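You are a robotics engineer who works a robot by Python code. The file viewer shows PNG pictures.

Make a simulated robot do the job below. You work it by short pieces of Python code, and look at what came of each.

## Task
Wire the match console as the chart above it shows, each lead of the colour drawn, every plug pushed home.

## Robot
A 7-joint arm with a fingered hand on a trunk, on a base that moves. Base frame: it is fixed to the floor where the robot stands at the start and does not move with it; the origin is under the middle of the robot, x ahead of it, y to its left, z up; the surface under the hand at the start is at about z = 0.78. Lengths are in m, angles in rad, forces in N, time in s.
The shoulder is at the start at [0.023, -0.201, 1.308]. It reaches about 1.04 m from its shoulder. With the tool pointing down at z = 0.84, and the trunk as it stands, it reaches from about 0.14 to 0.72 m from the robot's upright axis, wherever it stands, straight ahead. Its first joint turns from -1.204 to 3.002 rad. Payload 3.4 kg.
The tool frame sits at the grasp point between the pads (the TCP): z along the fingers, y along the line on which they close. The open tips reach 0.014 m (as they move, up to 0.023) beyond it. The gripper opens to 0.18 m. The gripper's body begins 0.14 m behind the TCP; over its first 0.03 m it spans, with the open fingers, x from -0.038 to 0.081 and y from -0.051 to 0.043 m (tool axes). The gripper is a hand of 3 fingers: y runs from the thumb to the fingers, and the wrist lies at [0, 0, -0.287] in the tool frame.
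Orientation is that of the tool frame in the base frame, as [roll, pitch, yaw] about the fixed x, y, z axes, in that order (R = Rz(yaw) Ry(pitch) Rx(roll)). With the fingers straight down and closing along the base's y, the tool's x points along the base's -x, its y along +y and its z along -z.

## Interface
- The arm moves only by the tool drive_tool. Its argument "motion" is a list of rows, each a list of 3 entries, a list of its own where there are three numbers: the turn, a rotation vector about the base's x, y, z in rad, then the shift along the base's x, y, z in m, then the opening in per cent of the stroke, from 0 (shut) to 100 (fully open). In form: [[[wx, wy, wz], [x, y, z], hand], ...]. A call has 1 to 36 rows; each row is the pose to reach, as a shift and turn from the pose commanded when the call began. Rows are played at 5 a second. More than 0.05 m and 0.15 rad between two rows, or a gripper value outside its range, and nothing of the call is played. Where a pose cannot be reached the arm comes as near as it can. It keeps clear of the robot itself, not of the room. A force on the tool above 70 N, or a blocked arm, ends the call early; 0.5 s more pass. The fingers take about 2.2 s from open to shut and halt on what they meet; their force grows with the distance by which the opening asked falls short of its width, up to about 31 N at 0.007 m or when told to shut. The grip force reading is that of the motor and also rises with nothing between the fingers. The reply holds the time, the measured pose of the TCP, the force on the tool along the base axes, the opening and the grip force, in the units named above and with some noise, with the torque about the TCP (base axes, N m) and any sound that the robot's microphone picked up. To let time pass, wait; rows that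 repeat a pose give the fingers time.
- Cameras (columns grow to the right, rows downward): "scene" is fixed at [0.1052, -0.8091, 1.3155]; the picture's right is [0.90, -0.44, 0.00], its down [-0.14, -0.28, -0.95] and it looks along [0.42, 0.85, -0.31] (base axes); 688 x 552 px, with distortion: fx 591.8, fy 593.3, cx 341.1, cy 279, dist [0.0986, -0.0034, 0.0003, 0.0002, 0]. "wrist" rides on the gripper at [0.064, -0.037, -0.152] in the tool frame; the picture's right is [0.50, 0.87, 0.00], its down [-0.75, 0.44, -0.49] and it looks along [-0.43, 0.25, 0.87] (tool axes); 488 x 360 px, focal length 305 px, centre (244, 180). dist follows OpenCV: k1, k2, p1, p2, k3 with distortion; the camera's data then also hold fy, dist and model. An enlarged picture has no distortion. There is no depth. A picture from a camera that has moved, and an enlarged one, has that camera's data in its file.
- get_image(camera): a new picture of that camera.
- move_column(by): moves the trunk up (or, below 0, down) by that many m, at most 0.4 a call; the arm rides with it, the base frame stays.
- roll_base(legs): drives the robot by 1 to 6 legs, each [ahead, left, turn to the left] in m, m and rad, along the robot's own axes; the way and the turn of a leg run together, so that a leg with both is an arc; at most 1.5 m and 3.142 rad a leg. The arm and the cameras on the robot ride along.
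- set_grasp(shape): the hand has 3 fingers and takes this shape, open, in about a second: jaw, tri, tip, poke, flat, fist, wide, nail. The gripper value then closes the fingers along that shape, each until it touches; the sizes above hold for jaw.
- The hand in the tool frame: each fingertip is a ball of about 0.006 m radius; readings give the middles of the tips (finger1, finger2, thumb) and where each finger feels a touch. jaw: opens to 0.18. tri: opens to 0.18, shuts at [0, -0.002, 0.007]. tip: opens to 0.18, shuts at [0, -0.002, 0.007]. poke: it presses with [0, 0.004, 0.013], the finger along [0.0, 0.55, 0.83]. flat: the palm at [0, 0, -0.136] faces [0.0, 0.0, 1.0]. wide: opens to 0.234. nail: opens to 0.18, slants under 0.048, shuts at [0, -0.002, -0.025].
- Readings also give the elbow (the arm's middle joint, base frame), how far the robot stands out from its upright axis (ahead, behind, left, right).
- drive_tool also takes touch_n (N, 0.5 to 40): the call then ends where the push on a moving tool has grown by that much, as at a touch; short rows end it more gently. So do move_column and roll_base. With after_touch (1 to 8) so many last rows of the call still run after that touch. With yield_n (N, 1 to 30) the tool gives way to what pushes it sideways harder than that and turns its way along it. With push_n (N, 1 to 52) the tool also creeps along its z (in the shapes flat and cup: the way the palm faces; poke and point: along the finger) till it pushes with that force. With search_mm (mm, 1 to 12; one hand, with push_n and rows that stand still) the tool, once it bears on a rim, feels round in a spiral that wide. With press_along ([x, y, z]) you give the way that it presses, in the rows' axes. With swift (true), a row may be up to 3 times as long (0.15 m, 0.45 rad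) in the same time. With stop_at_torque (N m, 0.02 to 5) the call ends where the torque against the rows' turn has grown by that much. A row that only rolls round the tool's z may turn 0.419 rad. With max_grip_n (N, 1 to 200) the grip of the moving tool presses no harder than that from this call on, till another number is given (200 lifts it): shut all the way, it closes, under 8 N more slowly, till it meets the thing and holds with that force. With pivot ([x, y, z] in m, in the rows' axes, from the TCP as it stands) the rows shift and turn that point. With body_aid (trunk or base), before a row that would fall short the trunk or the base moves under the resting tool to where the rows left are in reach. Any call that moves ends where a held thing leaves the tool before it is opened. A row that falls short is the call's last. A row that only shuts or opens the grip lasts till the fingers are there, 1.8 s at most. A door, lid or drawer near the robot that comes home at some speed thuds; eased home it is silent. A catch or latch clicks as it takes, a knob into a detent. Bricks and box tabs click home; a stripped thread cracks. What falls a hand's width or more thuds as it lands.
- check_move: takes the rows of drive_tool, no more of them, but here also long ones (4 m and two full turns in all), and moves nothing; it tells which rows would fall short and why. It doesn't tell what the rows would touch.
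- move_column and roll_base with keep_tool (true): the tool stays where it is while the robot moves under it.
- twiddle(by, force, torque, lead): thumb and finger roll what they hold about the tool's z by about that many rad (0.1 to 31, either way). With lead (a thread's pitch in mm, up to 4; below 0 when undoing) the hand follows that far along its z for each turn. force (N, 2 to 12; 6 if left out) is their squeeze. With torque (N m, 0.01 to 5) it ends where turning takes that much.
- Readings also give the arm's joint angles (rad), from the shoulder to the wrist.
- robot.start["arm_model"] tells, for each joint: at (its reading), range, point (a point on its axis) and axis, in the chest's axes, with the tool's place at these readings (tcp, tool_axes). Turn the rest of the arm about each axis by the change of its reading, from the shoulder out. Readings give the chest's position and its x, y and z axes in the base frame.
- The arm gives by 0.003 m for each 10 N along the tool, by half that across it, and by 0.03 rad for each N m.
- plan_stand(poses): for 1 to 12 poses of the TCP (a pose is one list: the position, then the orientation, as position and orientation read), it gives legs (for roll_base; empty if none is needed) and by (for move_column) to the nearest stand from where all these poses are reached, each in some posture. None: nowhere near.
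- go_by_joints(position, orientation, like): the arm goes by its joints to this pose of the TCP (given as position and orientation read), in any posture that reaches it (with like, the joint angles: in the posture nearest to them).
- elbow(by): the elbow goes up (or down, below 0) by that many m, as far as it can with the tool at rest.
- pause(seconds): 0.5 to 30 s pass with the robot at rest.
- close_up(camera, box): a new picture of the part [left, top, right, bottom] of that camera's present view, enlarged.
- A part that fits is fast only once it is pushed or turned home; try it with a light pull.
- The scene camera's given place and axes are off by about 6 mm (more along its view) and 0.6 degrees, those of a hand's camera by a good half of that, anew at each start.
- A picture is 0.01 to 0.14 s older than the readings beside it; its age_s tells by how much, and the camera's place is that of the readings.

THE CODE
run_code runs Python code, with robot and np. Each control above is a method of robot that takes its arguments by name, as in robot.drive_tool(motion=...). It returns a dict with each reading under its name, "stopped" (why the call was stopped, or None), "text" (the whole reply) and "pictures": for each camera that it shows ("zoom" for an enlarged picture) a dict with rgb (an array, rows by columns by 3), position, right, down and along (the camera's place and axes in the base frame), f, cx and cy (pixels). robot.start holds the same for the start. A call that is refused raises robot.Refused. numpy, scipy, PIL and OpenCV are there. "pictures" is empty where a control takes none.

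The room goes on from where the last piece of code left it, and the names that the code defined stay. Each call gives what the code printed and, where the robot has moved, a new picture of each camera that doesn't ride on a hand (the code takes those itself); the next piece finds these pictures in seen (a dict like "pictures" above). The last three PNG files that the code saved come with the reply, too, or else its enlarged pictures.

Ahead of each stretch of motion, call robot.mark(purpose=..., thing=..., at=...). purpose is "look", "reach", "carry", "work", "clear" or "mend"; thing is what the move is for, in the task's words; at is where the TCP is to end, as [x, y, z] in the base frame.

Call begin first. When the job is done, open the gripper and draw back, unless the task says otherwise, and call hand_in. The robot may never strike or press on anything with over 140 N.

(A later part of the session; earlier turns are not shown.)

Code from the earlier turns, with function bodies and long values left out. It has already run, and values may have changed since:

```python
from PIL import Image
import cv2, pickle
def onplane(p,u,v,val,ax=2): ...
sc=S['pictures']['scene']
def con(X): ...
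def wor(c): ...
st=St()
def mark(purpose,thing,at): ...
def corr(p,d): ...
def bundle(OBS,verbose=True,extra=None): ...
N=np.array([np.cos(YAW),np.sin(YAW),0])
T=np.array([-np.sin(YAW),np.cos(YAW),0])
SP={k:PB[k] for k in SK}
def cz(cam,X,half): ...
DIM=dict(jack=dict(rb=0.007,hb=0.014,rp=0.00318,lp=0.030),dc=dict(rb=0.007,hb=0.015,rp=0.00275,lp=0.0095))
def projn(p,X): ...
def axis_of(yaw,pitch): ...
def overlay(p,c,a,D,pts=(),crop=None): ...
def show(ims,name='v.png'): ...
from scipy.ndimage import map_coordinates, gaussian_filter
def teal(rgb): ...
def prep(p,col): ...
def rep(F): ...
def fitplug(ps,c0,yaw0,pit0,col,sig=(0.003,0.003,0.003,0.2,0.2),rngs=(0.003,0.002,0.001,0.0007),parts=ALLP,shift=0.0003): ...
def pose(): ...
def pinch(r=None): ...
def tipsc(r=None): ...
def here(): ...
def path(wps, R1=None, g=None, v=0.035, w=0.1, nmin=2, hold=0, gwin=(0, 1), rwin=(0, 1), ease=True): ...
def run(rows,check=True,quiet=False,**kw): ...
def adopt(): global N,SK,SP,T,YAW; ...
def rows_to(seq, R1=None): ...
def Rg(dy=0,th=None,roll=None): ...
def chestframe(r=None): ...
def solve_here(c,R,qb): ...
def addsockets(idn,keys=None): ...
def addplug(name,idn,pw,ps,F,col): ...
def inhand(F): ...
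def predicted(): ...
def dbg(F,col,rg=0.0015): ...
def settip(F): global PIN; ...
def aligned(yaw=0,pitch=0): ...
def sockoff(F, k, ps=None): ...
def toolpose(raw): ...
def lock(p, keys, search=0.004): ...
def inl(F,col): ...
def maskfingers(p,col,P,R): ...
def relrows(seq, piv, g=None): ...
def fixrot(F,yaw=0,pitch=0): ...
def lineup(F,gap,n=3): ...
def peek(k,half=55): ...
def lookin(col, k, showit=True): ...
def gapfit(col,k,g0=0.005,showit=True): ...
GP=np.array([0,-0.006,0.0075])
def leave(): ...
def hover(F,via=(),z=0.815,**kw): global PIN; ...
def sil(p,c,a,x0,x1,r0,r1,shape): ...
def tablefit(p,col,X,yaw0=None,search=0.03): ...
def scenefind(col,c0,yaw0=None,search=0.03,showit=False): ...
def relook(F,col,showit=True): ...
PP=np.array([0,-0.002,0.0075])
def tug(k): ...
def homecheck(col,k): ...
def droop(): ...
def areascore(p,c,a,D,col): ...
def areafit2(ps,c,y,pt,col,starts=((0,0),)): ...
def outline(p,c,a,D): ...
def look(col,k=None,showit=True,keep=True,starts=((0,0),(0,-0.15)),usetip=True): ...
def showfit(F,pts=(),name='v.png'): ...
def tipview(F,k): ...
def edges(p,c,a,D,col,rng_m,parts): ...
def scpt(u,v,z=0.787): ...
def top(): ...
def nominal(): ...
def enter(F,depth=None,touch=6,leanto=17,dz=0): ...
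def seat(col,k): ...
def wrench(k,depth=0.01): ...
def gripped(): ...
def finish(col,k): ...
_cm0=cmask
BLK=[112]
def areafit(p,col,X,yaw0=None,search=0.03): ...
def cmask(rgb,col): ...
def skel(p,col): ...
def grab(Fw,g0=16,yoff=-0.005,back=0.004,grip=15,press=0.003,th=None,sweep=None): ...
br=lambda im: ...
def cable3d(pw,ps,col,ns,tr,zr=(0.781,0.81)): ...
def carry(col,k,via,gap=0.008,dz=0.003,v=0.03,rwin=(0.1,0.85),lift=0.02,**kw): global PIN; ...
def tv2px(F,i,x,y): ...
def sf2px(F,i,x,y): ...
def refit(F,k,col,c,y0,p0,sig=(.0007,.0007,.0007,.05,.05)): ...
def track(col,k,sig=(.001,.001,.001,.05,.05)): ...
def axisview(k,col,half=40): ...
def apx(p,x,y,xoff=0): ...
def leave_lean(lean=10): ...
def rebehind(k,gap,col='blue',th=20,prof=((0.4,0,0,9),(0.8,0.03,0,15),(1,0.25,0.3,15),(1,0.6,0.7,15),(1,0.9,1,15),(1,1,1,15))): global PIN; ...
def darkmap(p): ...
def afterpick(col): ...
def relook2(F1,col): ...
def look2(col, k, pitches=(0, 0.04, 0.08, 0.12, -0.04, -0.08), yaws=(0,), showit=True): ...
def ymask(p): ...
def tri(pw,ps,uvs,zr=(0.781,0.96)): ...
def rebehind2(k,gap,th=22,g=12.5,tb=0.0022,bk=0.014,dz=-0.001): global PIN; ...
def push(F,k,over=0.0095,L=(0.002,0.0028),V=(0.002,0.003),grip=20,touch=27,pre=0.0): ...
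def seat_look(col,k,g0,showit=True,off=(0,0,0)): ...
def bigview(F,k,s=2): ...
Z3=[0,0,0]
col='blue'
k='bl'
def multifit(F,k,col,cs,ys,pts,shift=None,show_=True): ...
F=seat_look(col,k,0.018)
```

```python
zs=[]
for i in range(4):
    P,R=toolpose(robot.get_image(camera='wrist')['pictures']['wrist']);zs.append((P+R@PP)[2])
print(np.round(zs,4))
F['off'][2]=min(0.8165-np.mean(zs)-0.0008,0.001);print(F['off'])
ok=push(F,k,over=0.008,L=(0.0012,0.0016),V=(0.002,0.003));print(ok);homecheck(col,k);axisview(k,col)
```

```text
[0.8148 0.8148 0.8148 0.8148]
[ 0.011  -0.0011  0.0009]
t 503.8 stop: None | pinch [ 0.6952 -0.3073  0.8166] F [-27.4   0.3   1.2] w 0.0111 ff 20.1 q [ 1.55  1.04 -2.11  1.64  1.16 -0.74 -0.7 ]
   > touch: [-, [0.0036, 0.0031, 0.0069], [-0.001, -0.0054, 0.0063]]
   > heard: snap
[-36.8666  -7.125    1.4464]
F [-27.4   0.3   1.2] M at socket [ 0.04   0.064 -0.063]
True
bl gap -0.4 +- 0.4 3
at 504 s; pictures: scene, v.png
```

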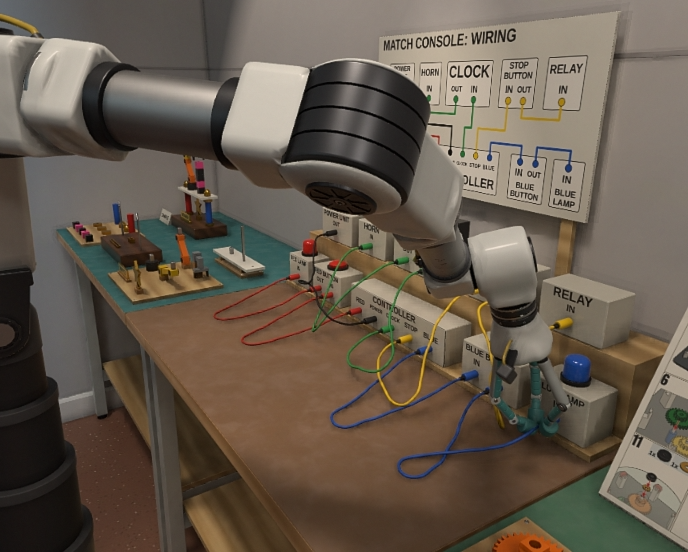

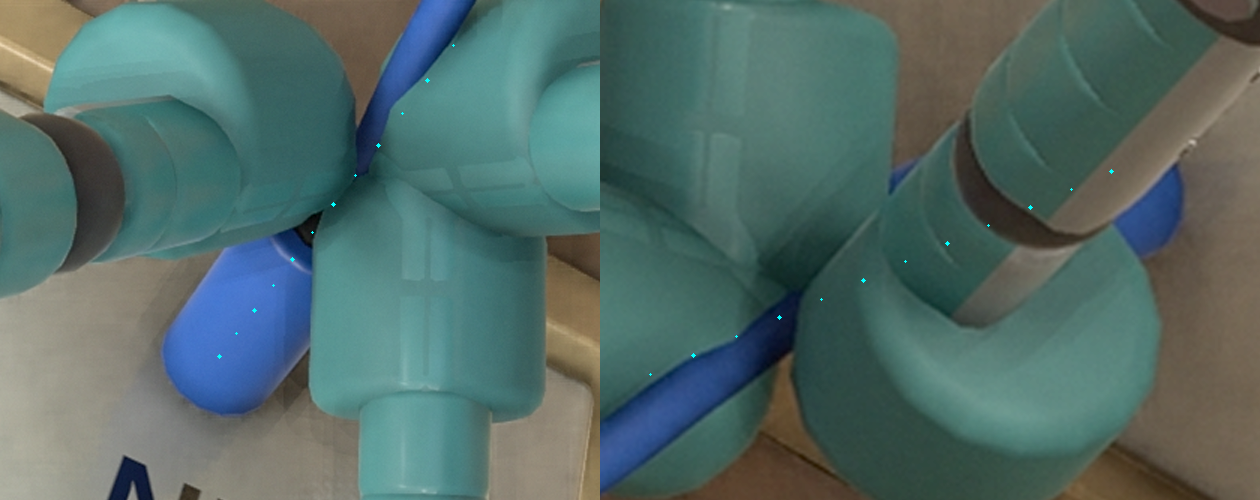

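```python
mark('work','light pull on the blue plug',SP[k]-0.036*N)
d=np.array([-0.0178,0.0003,-0.002])
run(relrows([(d*0.45,Z3,0),(d*0.85,Z3,0)]+[(d,Z3,0)]*2,np.zeros(3)),check=False);wrench(k,0.015)
mark('clear','blue lead plug',wor([0.55,-0.24,1.14]))
run(leave(),check=False);homecheck(col,k)
PIN=GP.copy();h=here()
run(path([h+[-0.02,0,0.035],[0.60,-0.29,0.96],[0.55,-0.24,1.14]],Rg(0,np.radians(15)),g=60,gwin=(0.35,1.0)))
```

```text
t 504.8 stop: None | pinch [ 0.6929 -0.306   0.8174] F [-0.  -3.6 -0.9] w 0.0105 ff 19.8 q [ 1.54  1.07 -2.11  1.69  1.1  -0.74 -0.66]
   > touch: [-, -, [-0.0014, -0.0046, 0.0067]]
F [-0.  -3.6 -0.9] M at socket [-0.009 -0.057  0.134]
t 505.8 stop: None | pinch [ 0.6845 -0.3044  0.8215] F [ 0.3 -0.5  0. ] w 0.0328 ff 0.0 q [ 1.55  1.09 -2.11  1.72  1.09 -0.74 -0.66]
bl gap -0.1 +- 0.4 11
t 509.0 stop: None | pinch [ 0.5487 -0.2405  1.1423] F [-0.8 -0.4  0.4] w 0.1091 ff 0.0 q [ 2.1   1.36 -1.78  2.18  1.72 -1.48 -0.72]
at 509 s; pictures: scene, 1236_zoom.png
```

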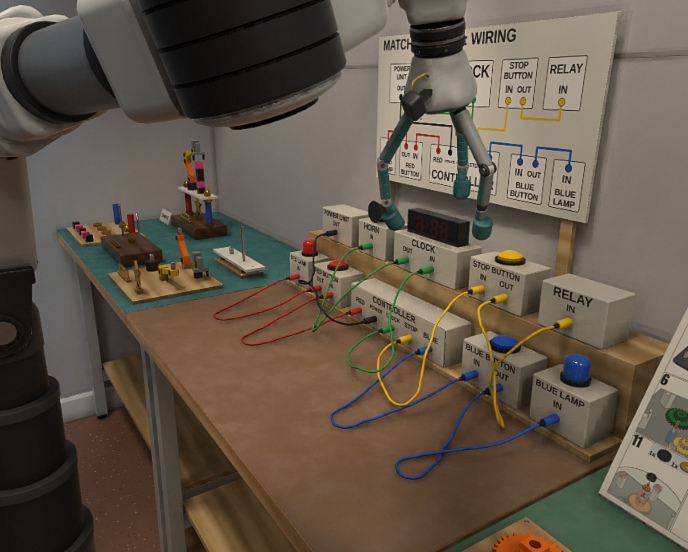

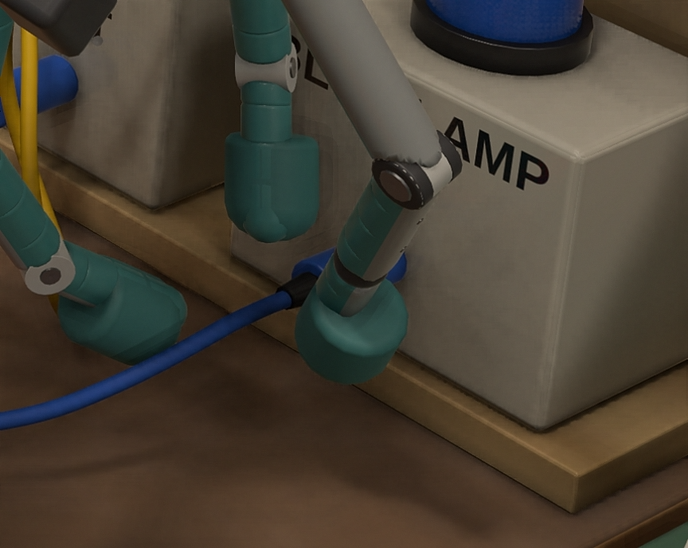

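```python
W={'pow':'black','cpow':'black','horn':'green','clko':'green','clki':'green','cclk':'green','sti':'yellow','cstop':'yellow','sto':'yellow','relay':'yellow','cred':'red','rbi':'red','rbo':'red','rl':'red','cblue':'blue','bbi':'blue','bbo':'blue','bl':'blue'}
BLK[0]=80;tiles=[]
for kk,cc in W.items():
    Fh=homecheck(cc,kk);p=Fh['ps'][0];s=p['f']/((SP[kk]-p['position'])@p['along']);u,v=projn(p,SP[kk]-0.016*N);h=int(0.032*s)
    sub=p['rgb'][int(v-h*0.7):int(v+h*0.7),int(u-h):int(u+h)];x0,y0=int(u-h),int(v-h*0.7);f_=260/sub.shape[1]
    im=cv2.resize(br(sub),(260,182),interpolation=cv2.INTER_CUBIC).copy();D=DIM['dc' if cc=='black' else 'jack']
    O=outline(p,SP[kk]-N*D['hb'],N,D)
    for part in ('front','rear'):
        for uv in (projn(p,O[part][0])-[x0,y0])*f_-0.5: cv2.circle(im,tuple(np.round(uv).astype(int)),1,(255,0,255),-1)
    cv2.putText(im,kk,(4,16),0,0.6,(255,255,255),2);tiles.append(im)
Image.fromarray(np.vstack([np.hstack(tiles[i:i+5]+[np.zeros_like(tiles[0])]*(5-len(tiles[i:i+5]))) for i in range(0,18,5)])).save('m.png')
p=robot.close_up(camera='scene',box=[200,190,450,390])['pictures']['zoom'];q=robot.close_up(camera='scene',box=[320,240,640,496])['pictures']['zoom'];show([br(p['rgb']),br(q['rgb'])],'z.png')
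Image.fromarray(cv2.resize(br(sc['rgb'][5:230,370:630]),None,fx=3.5,fy=3.5,interpolation=cv2.INTER_CUBIC)).save('c.png')
```

```text
pow gap -0.6 +- 0.3 25
cpow gap 0.4 +- 0.3 23
horn gap -0.6 +- 0.3 40
clko gap -0.4 +- 0.3 41
clki gap -0.5 +- 0.3 41
cclk gap -0.4 +- 0.3 33
sti gap -0.4 +- 0.3 41
cstop gap -0.4 +- 0.3 41
sto gap -0.4 +- 0.3 41
relay gap -0.5 +- 0.4 41
cred gap -0.4 +- 0.3 39
rbi gap -0.6 +- 0.2 31
rbo gap -0.7 +- 0.2 32
rl gap -0.7 +- 0.3 33
cblue gap -0.6 +- 0.3 29
bbi gap -0.2 +- 0.3 38
bbo gap -0.5 +- 0.3 23
bl gap -0.3 +- 0.3 38
at 509 s; pictures: m.png, z.png, c.png
```

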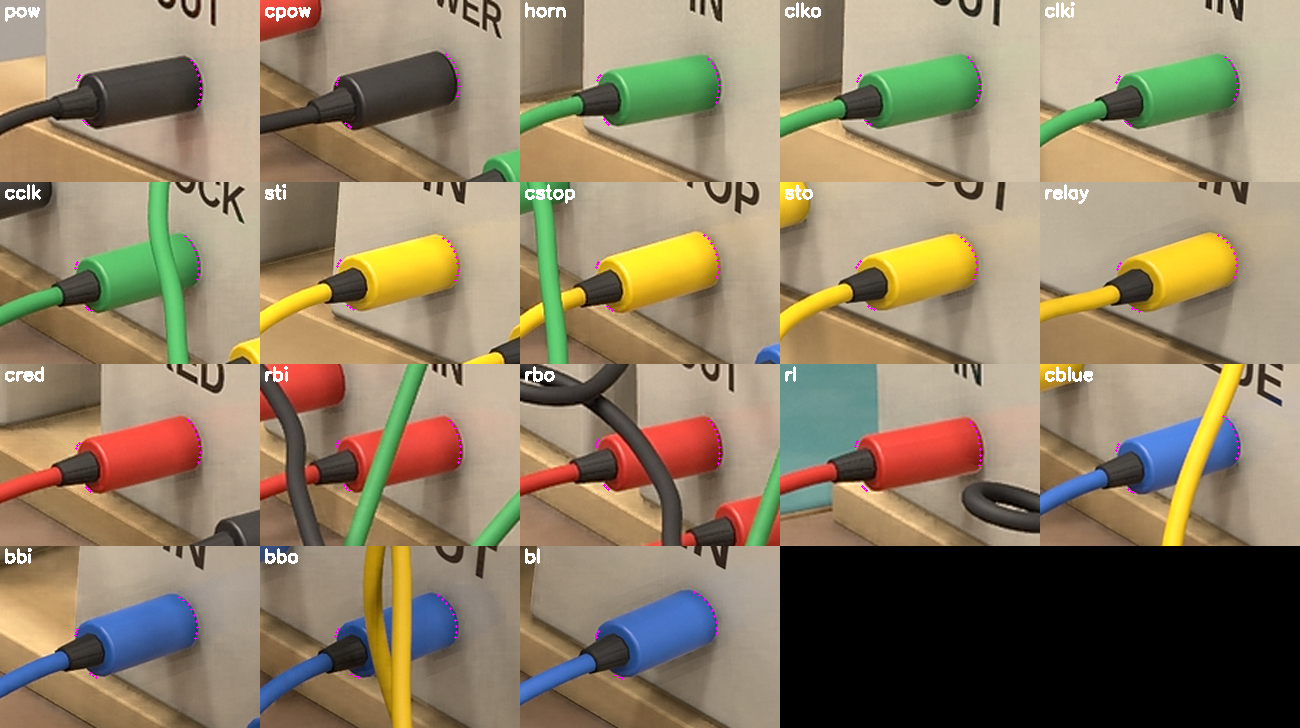

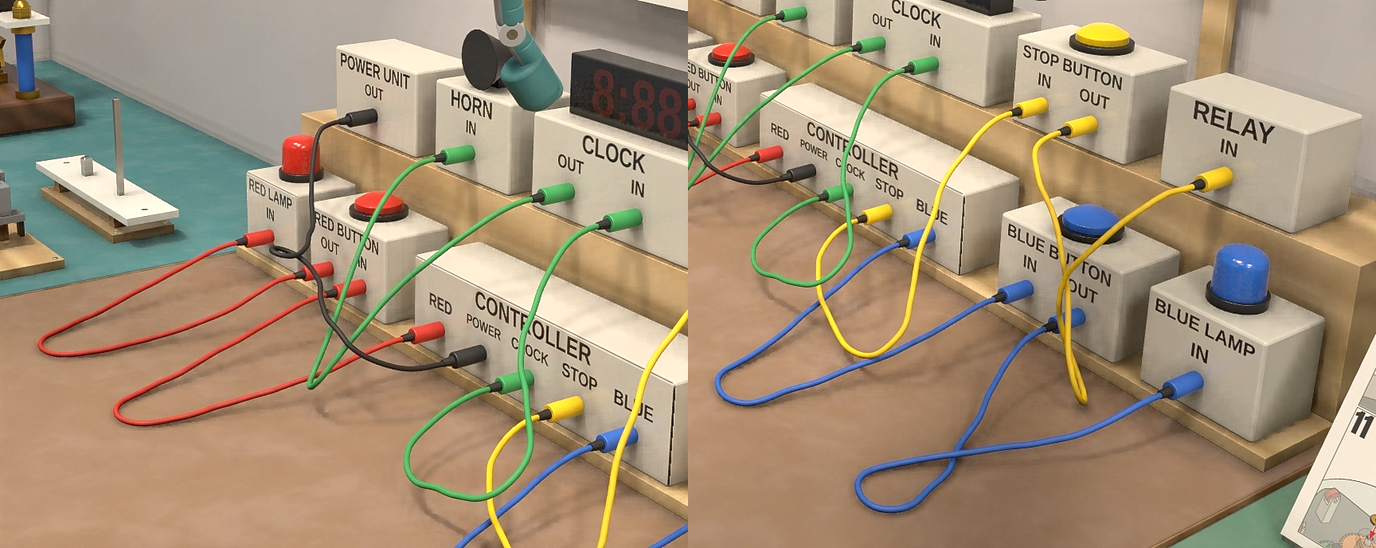

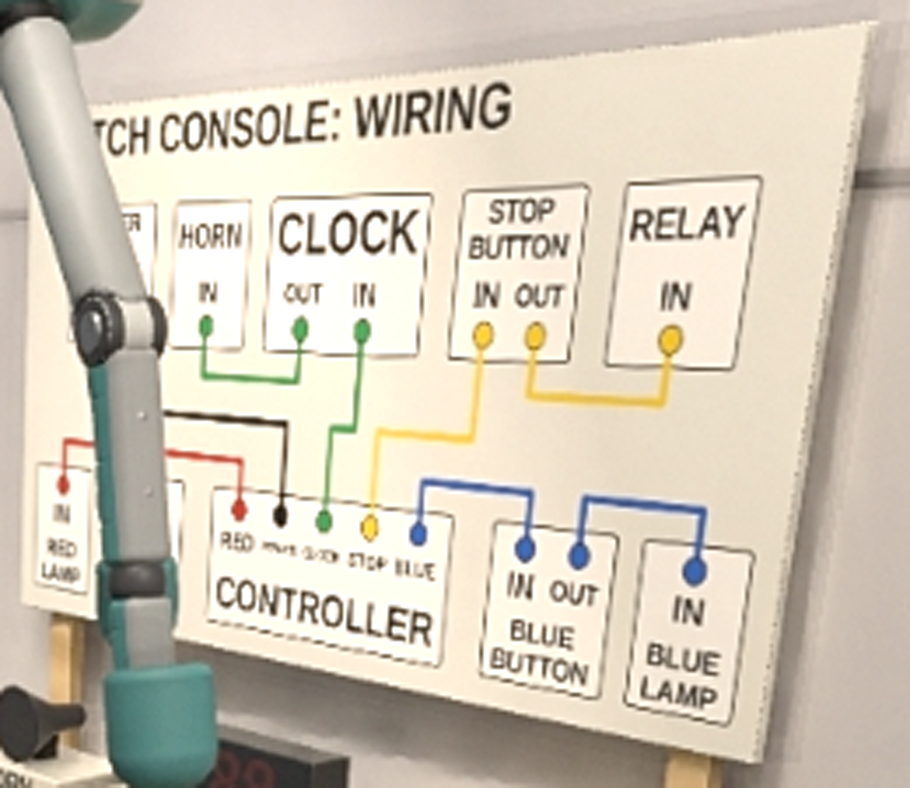

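```python
def tile(kk,cc,cam='scene',half=0.026,n=6):
    ims=[]
    for i in range(n):
        p=cz(cam,SP[kk]-0.015*N,46 if cam=='scene' else 30);ims.append(p['rgb'].astype(float))
    im=np.mean(ims,0);s=p['f']/((SP[kk]-p['position'])@p['along']);u,v=projn(p,SP[kk]-0.017*N);h=int(half*s)
    x0,y0=int(u-h),int(v-h*0.7);sub=im[y0:y0+int(1.4*h),x0:x0+2*h];f_=640/sub.shape[1]
    out=cv2.resize((np.clip(sub/np.percentile(sub,97),0,1)**0.6*255).astype('u1'),None,fx=f_,fy=f_,interpolation=cv2.INTER_CUBIC).copy();D=DIM['dc' if cc=='black' else 'jack']
    O=outline(p,SP[kk]-N*D['hb'],N,D)
    for part in O:
        if part in ('pin','tip'): continue
        for uv in (projn(p,O[part][0])-[x0,y0])*f_-0.5: cv2.circle(out,tuple(np.round(uv).astype(int)),1,(255,0,255),-1)
    cv2.putText(out,kk,(4,20),0,0.7,(255,0,0),2);return out[:440,:640]
Image.fromarray(np.vstack([np.hstack([tile('cpow','black'),tile('pow','black')]),np.hstack([tile('cred','red'),tile('bbi','blue')])])).save('m.png')
for kk in ('cpow','pow'):
    for th_ in (60,80,100):
        BLK[0]=th_;homecheck('black',kk)
```

```text
cpow gap 0.5 +- 0.3 23
cpow gap 0.4 +- 0.3 23
cpow gap 0.4 +- 0.3 23
pow gap -0.6 +- 0.3 25
pow gap -0.7 +- 0.3 24
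pow gap -0.6 +- 0.3 25
at 509 s; pictures: m.png
```

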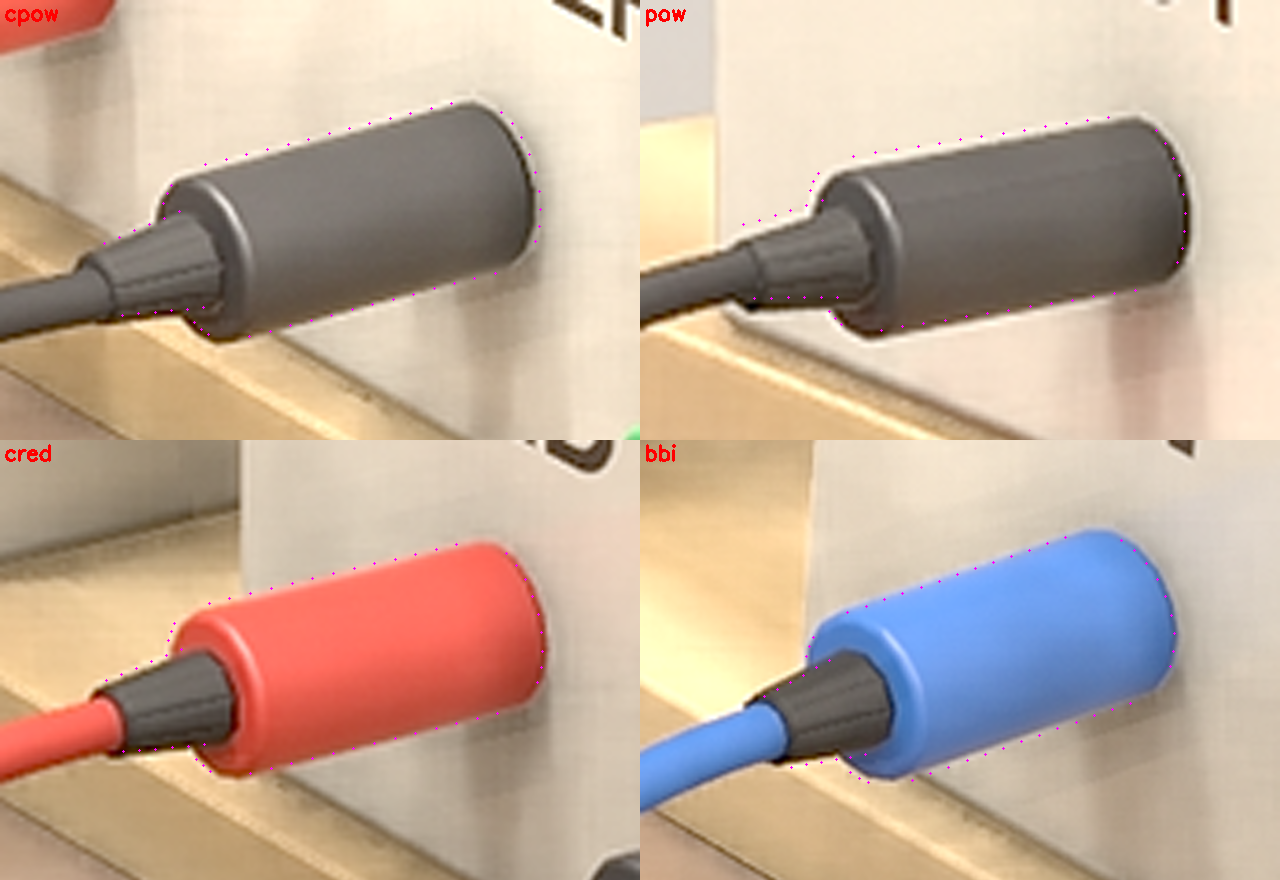

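```python
for kk in ('cred','cpow','cclk','cstop','cblue'): print(kk,(con(SP[kk])*1000).round(2))
pw=cz('wrist',SP['cpow']-0.05*N+[0,0,0.03],75);ps=cz('scene',SP['cpow']-0.05*N+[0,0,0.03],70);show([br(pw['rgb']),br(ps['rgb'])],'z.png')
w=robot.get_image(camera='wrist')['pictures']['wrist'];Image.fromarray(cv2.resize(br(w['rgb']),None,fx=2,fy=2,interpolation=cv2.INTER_CUBIC)).save('w.png')
```

```text
cred [731.5  221.96 817.58]
cpow [731.49 162.16 817.57]
cclk [731.5  102.36 817.56]
cstop [731.52  42.52 817.59]
cblue [731.51 -17.32 817.57]
at 509 s; pictures: z.png, w.png
```

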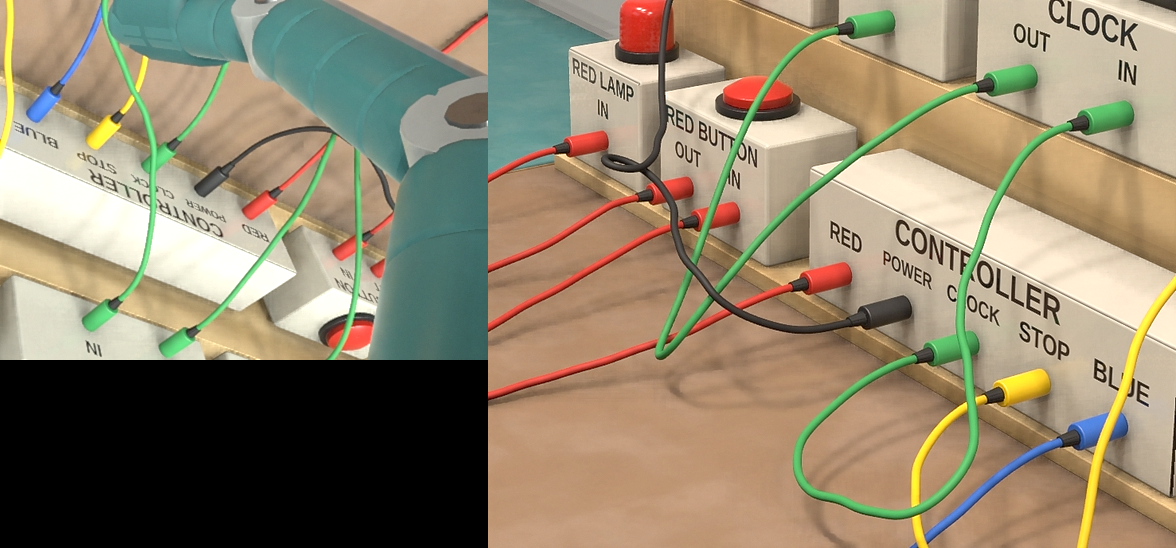

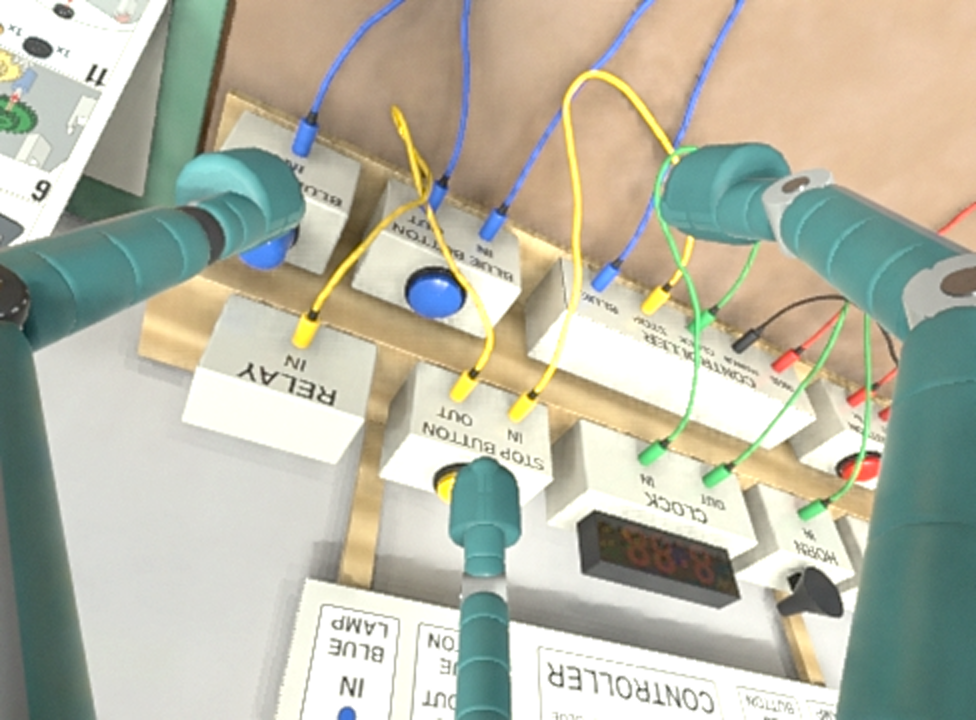

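```python
def cmask(p,c):
    im=p['rgb'].astype(float)
    if c=='green': m=(im[...,1]>1.35*im[...,0]+8)&(im[...,1]>1.25*im[...,2])
    else: m=im.max(2)<np.median(im.max(2))*0.55
    return cv2.distanceTransform(m.astype(np.uint8),cv2.DIST_L2,5)
def tri2(uvs,c):
    dt=cmask(ps,c)
    for uv in uvs:
        zs=np.arange(0.781,0.96,0.0005);Xs=np.array([onplane(pw,uv[0]+.5,uv[1]+.5,z) for z in zs]);U=projn(ps,Xs);d=map_coordinates(dt,[U[:,1],U[:,0]],order=1)
        pk=[i for i in range(len(d)) if d[i]>1.2 and d[i]>=d[max(i-8,0):i+9].max()]
        print(c,uv,[con(Xs[i]).round(3).tolist() for i in pk][:4])
tri2(((205,322),(230,293),(255,260),(280,228),(303,198),(320,165),(331,143)),'green')
tri2(((128,295),(146,262),(152,215),(153,170),(148,120),(130,80),(112,40),(200,115),(222,75)),'green')
tri2(((232,165),(252,148),(280,134),(310,129),(380,175)),'black')
```

```text
green (205, 322) [[0.761, 0.154, 0.941]]
green (230, 293) [[0.728, 0.148, 0.936]]
green (255, 260) [[0.699, 0.149, 0.924]]
green (280, 228) [[0.675, 0.157, 0.907]]
green (303, 198) [[0.655, 0.168, 0.887]]
green (320, 165) [[0.636, 0.176, 0.865]]
green (331, 143) [[0.625, 0.185, 0.846]]
green (128, 295) [[0.765, 0.08, 0.938]]
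green (146, 262) [[0.737, 0.075, 0.928]]
green (152, 215) [[0.705, 0.056, 0.914]]
green (153, 170) [[0.736, 0.116, 0.81], [0.683, 0.042, 0.895]]
green (148, 120) [[0.672, 0.041, 0.852], [0.656, 0.016, 0.883], [0.65, 0.007, 0.894], [0.646, 0.002, 0.901]]
green (130, 80) [[0.636, -0.017, 0.882], [0.599, -0.07, 0.958]]
green (112, 40) [[0.645, -0.01, 0.82], [0.639, -0.018, 0.833], [0.632, -0.027, 0.848]]
green (200, 115) [[0.669, 0.104, 0.813]]
green (222, 75) [[0.635, 0.096, 0.804]]
black (232, 165) [[0.707, 0.189, 0.793], [0.696, 0.169, 0.813]]
black (252, 148) [[0.673, 0.165, 0.816], [0.627, 0.073, 0.909]]
black (280, 134) [[0.647, 0.166, 0.824], [0.615, 0.092, 0.897]]
black (310, 129) [[0.628, 0.171, 0.834]]
black (380, 175) [[0.622, 0.229, 0.862], [0.616, 0.21, 0.877]]
at 509 s; pictures: none, as the robot has not moved
```

```python
col='black';k='cpow';BLK[0]=80
mark('mend','black lead plug in the controller POWER socket, 1 mm short of home',SP[k]-0.04*N)
PIN=PP.copy();RR=Rg(0,np.radians(22),np.radians(25));s=con(SP[k])
rows=path([[0.575,-0.02,1.07],[0.63,0.10,0.94],[0.655,0.128,0.885],s+[-0.054,-0.011,0.024]],RR,g=14,v=0.028,rwin=(0.05,0.7),gwin=(0,0.5))
run(rows)
w=robot.get_image(camera='wrist')['pictures']['wrist'];Image.fromarray(cv2.resize(br(w['rgb']),None,fx=2,fy=2,interpolation=cv2.INTER_CUBIC)).save('w.png')
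p=robot.close_up(camera='scene',box=[280,240,430,360])['pictures']['zoom'];Image.fromarray(br(p['rgb'])).save('z.png')
F=seat_look(col,k,0.0005)
```

```text
t 514.3 stop: None | pinch [0.6787 0.1517 0.8426] F [ 1.  -0.5 -0.7] w 0.0228 ff 0.1 q [ 1.4   0.55 -1.94  1.79  0.85 -0.7   0.13]
Traceback (most recent call last):
  File "code181", line 4, in seat_look
    for q in (pw,ps): maskfingers(q,col,P,R)
                      ~~~~~~~~~~~^^^^^^^^^^^
  File "code42", line 2, in maskfingers
    prep(p,col)
    ~~~~^^^^^^^
  File "code23", line 10, in prep
    p['_teal']=cv2.dilate(cv2.morphologyEx(teal(sm).astype('u1'),cv2.MORPH_OPEN,np.ones((5,5),'u1')),np.ones((3,3),'u1'));p['_m']=cmask(sm,col).astype('u1')
                                                                                                                                  ~~~~~^^^^^^^^
  File "code207", line 2, in cmask
    im=p['rgb'].astype(float)
       ~^^^^^^^
IndexError: only integers, slices (`:`), ellipsis (`...`), numpy.newaxis (`None`) and integer or boolean arrays are valid indices
at 514 s; pictures: scene, w.png, z.png
```

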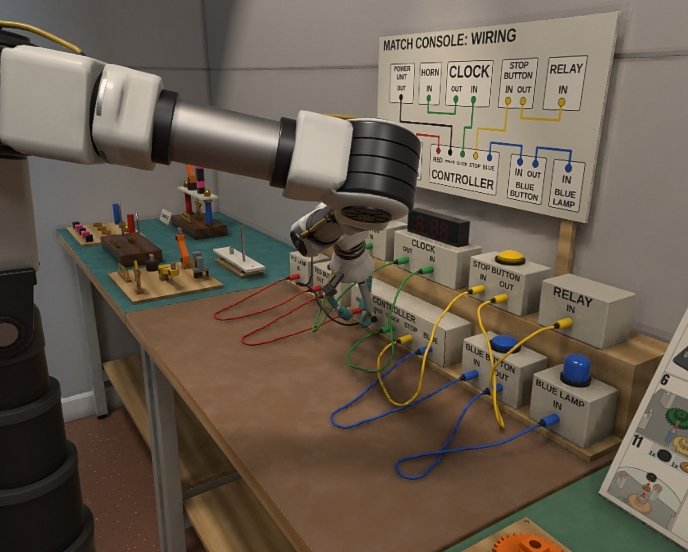

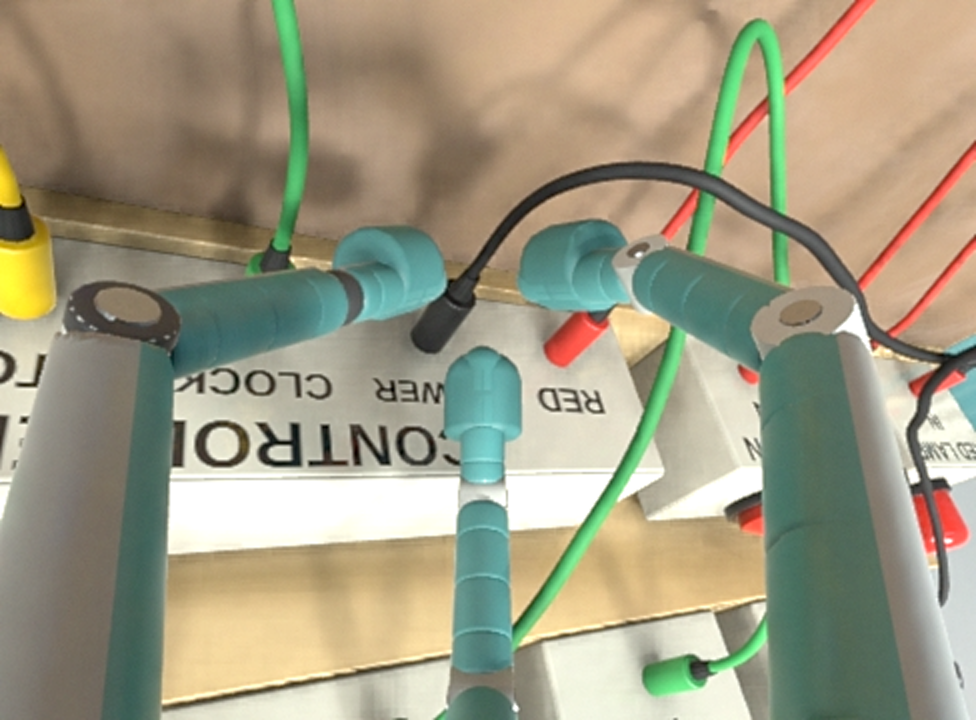

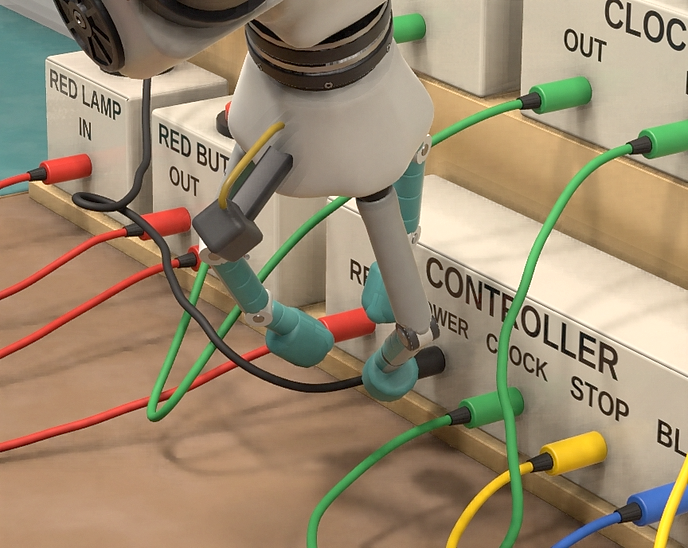

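```python
def cmask(rgb,col):
    if col!='black': return _cm0(rgb,col)
    x=rgb.astype(int);mx=x.max(2);return (mx-x.min(2)<np.maximum(0.16*mx,9))&(mx<BLK[0])
F=seat_look(col,k,0.0005);bigview(F,k)
```

```text
c [0.7188 0.1644 0.8164] yaw 1.0 pitch -0.9 n [16, 14] sd [0.68 0.8  0.49] [1.3 1.3] res 0.06 sh [-0.7 -0.8 -0.  -0.1]
gap -1.3 [16, 14] sleeve - tips (mm) [ 20.7  11.7 -24.7]
at 514 s; pictures: v.png
```

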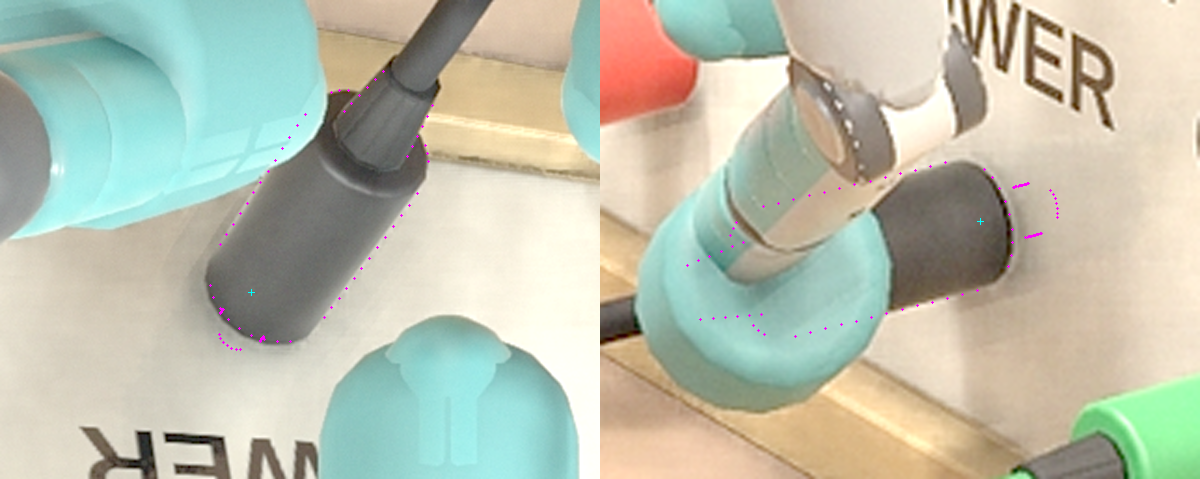

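```python
d=np.array([0.010,0.011,-0.0245])
run(relrows([(d*s_,Z3,14) for s_ in (0.25,0.6,0.88,1.0)],np.zeros(3)),check=False)
raw=robot.get_image(camera='wrist')['pictures']['wrist'];P,R=toolpose(raw);c=SP[k]-N*0.0144
pw=cz('wrist',c,50);ps=cz('scene',c,46);pw0=pw['position'].copy()
for q in (pw,ps): maskfingers(q,col,P,R)
F=fitplug([pw,ps],c,0,0,col,sig=(.0003,.0002,.0002,.015,.015),shift=np.array([.002,.002,.0002,.0002]),rngs=(0.003,0.002,0.001,0.0007),parts=('body','front','rear'));rep(F)
F['P'],F['R']=P+F['ps'][0]['position']-pw0,R;F['gap']=0.001;F['off']=con(F['c']-F['a']*0.018-(F['P']+R@PP));print((F['off']*1000).round(1));bigview(F,k)
w=robot.get_image(camera='wrist')['pictures']['wrist'];Image.fromarray(cv2.resize(br(w['rgb']),None,fx=2,fy=2,interpolation=cv2.INTER_CUBIC)).save('w.png')
```

```text
t 516.2 stop: None | pinch [0.6888 0.1623 0.8165] F [0.1 0.4 0.2] w 0.0229 ff 0.0 q [ 1.35  0.5  -1.94  1.7   0.84 -0.67  0.12]
   > touch: [-, [-0.0157, 0.0042, 0.0099], -]
c [0.7171 0.1622 0.8176] yaw 0.6 pitch 0.7 n [14, 11] sd [0.23 0.19 0.2 ] [0.6 0.7] res 0.06 sh [-1.4 -0.8  0.  -0. ]
[10.5  0.7  1.3]
at 516 s; pictures: scene, v.png, w.png
```

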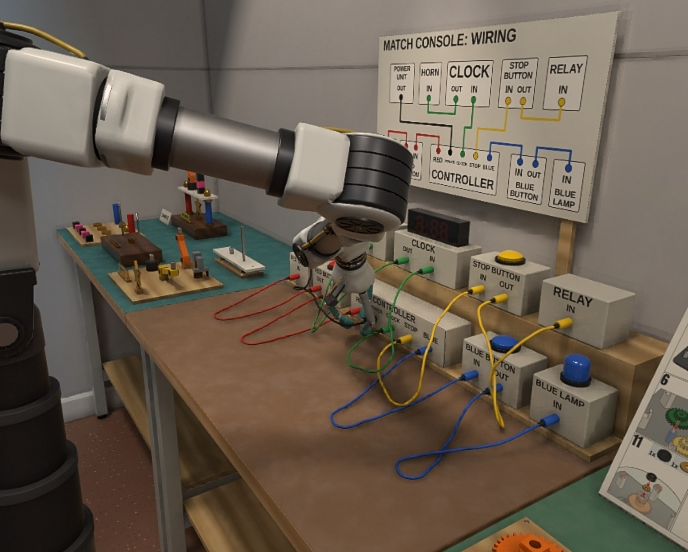

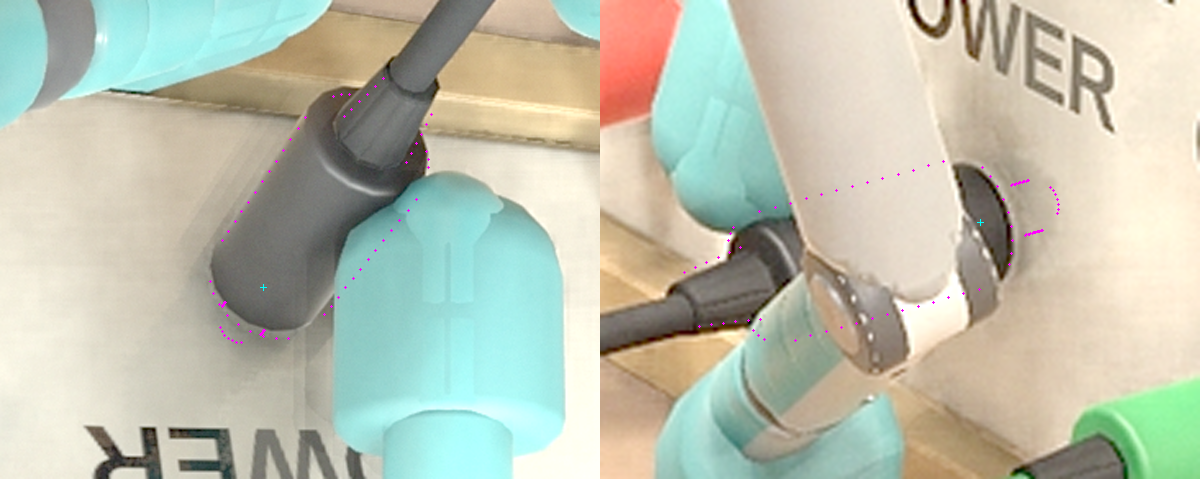

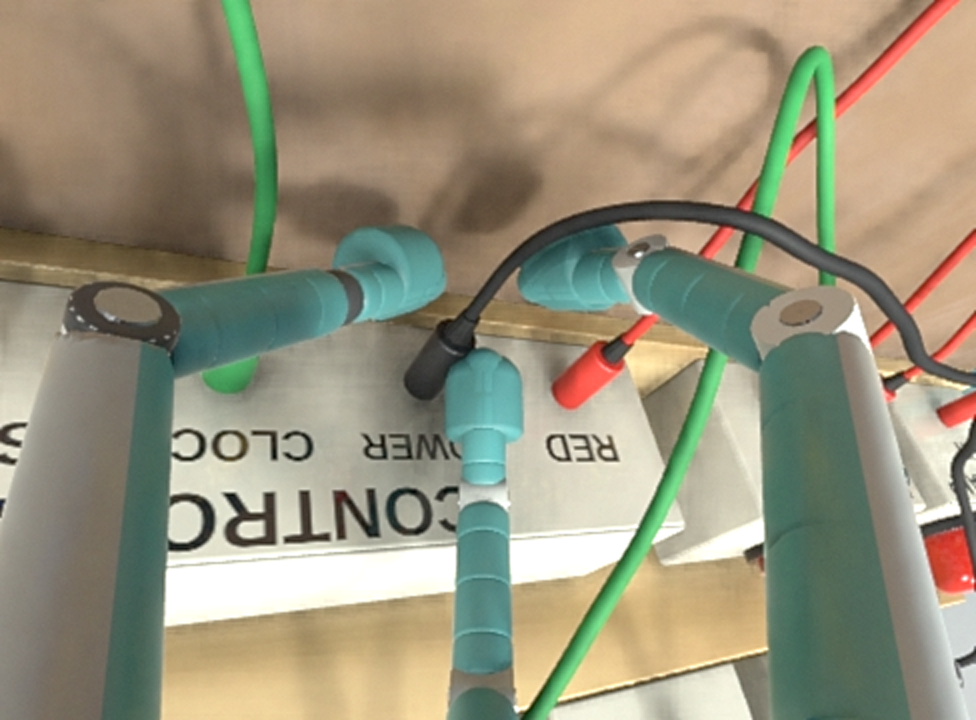

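```python
mark('work','black lead plug into the controller POWER socket',SP[k]-0.036*N)
F['off']=np.array([0.0096,0.0007,0.0003])
ok=push(F,k,over=0.006,L=(0.0005,0.001),V=(0.001,0.002),touch=25);axisview(k,col)
```

```text
t 519.4 stop: None | pinch [0.6973 0.1639 0.815 ] F [-15.2  -2.5   0.9] w 0.0089 ff 16.7 q [ 1.37  0.47 -1.96  1.65  0.9  -0.64  0.08]
   > touch: [[0.0056, 0.0016, 0.0068], [0.0029, 0.0013, 0.0085], [-0.0003, -0.0064, 0.0075]]
[-34.8116  -5.3562  -4.2189]
F [-15.2  -2.5   0.9] M at socket [0.007 0.098 0.098]
at 519 s; pictures: scene, v.png
```

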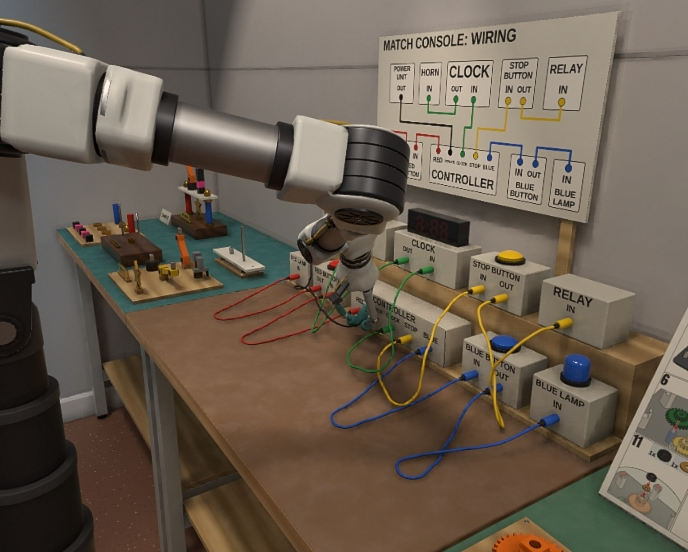

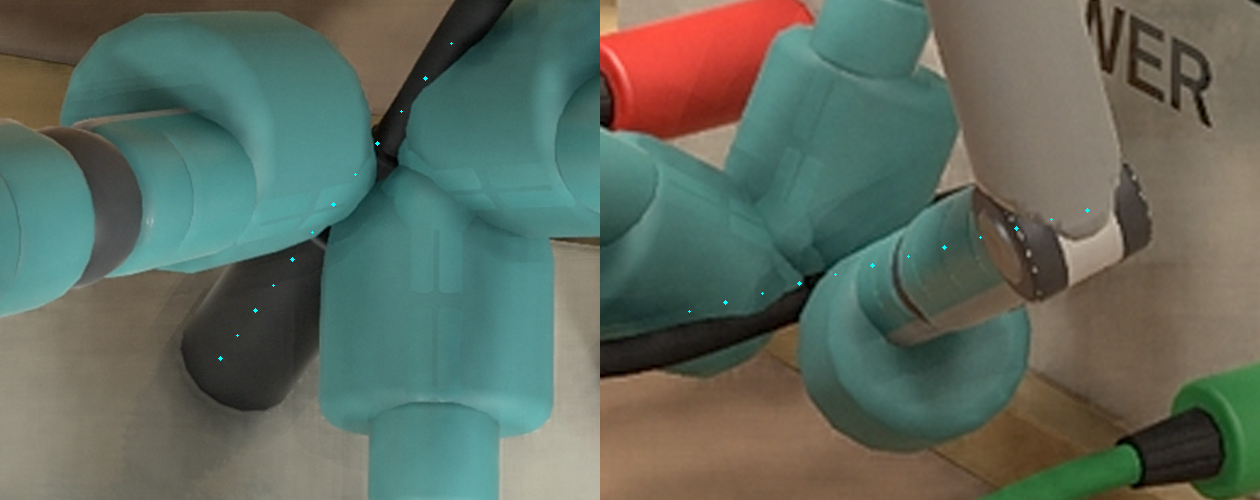

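```python
e=np.array([0.0036,-0.0014,0.0016])
r=run(relrows([(e*0.5,Z3,0),(e,Z3,0),(e,Z3,0),(e,Z3,0)],np.zeros(3)),check=False,touch_n=12);st.W=wrench(k,0.005)
mark('clear','black lead plug',SP[k]-0.056*N-0.011*T+[0,0,0.024])
b=np.array([st.W[0][0]*0.00048,0.0004,-0.002])
run(relrows([(b*0.5,Z3,0),(b,Z3,0),(b+[-0.001,0,0],Z3,8),(b+[-0.004,-0.001,0.002],Z3,14),(b+[-0.009,-0.006,0.013],Z3,14),(b+[-0.014,-0.012,0.026],Z3,14)],np.zeros(3)),check=False)
homecheck(col,k);Image.fromarray(tile('cpow','black')).save('m.png')
```

```text
t 520.4 stop: None | pinch [0.6985 0.1631 0.8163] F [-19.1  -3.    0.1] w 0.009 ff 20.3 q [ 1.38  0.47 -1.96  1.65  0.92 -0.64  0.07]
   > mean force: [-18.51, -5.12, 0.26]
   > touch: [[0.0058, 0.0019, 0.0071], [0.0039, 0.0015, 0.0087], [0.0006, -0.0057, 0.0061]]
F [-19.   -2.9   0.3] M at socket [0.017 0.069 0.053]
t 522.2 stop: None | pinch [0.6878 0.1521 0.8437] F [ 0.6  1.  -0.4] w 0.025 ff 0.1 q [ 1.4   0.54 -1.94  1.77  0.87 -0.69  0.11]
cpow gap -0.1 +- 0.3 13
at 522 s; pictures: scene, m.png
```

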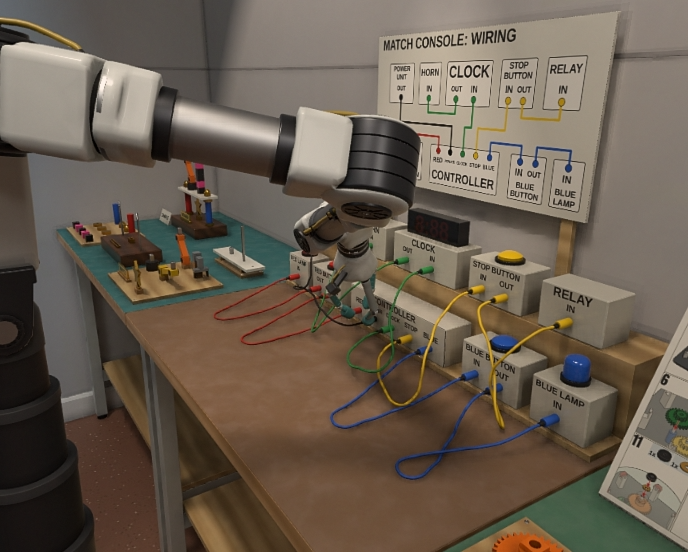

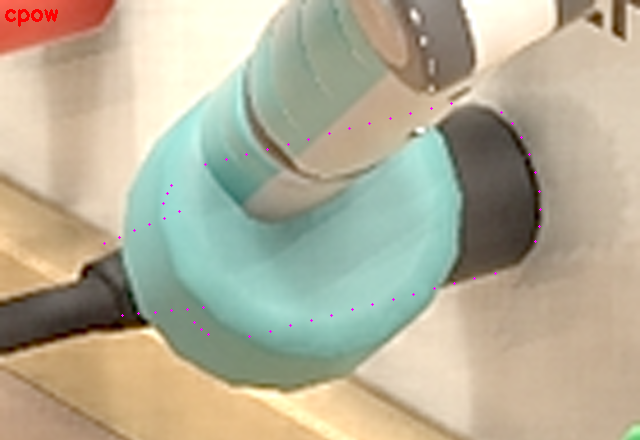

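```python
mark('clear','black lead plug',wor([0.55,-0.02,1.15]))
PIN=PP.copy()
run(path([[0.657,0.129,0.885],[0.63,0.10,0.945],[0.585,0.04,1.06],[0.555,-0.02,1.15]],Rg(0,np.radians(15)),g=100,v=0.03,rwin=(0.4,1.0),gwin=(0.55,1.0)))
tiles=[]
for kk,cc in W.items():
    Fh=homecheck(cc,kk)
Image.fromarray(np.hstack([tile('cpow','black'),tile('pow','black')])).save('m.png')
p=robot.close_up(camera='scene',box=[200,190,450,390])['pictures']['zoom'];q=robot.close_up(camera='scene',box=[320,240,640,496])['pictures']['zoom'];show([br(p['rgb']),br(q['rgb'])],'z.png')
s0=robot.start['pictures']['scene']['rgb'];s1=robot.get_image(camera='scene')['pictures']['scene']['rgb'];show([s0,s1],'c.png')
```

```text
t 526.0 stop: None | pinch [ 0.5544 -0.0215  1.1498] F [-0.3  0.6 -0.4] w 0.1238 ff 0.1 q [ 2.11  0.93 -1.77  2.27  1.72 -1.34 -0.21]
pow gap -0.7 +- 0.3 26
cpow gap -0.0 +- 0.3 24
horn gap -0.6 +- 0.3 39
clko gap -0.5 +- 0.3 41
clki gap -0.5 +- 0.3 41
cclk gap -0.4 +- 0.3 33
sti gap -0.4 +- 0.3 41
cstop gap -0.4 +- 0.3 41
sto gap -0.4 +- 0.3 41
relay gap -0.5 +- 0.4 41
cred gap -0.4 +- 0.3 38
rbi gap -0.6 +- 0.2 32
rbo gap -0.7 +- 0.2 37
rl gap -0.7 +- 0.3 33
cblue gap -0.6 +- 0.3 29
bbi gap -0.2 +- 0.3 38
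bbo gap -0.5 +- 0.3 25
bl gap -0.3 +- 0.3 38
at 527 s; pictures: scene, m.png, z.png, c.png
```

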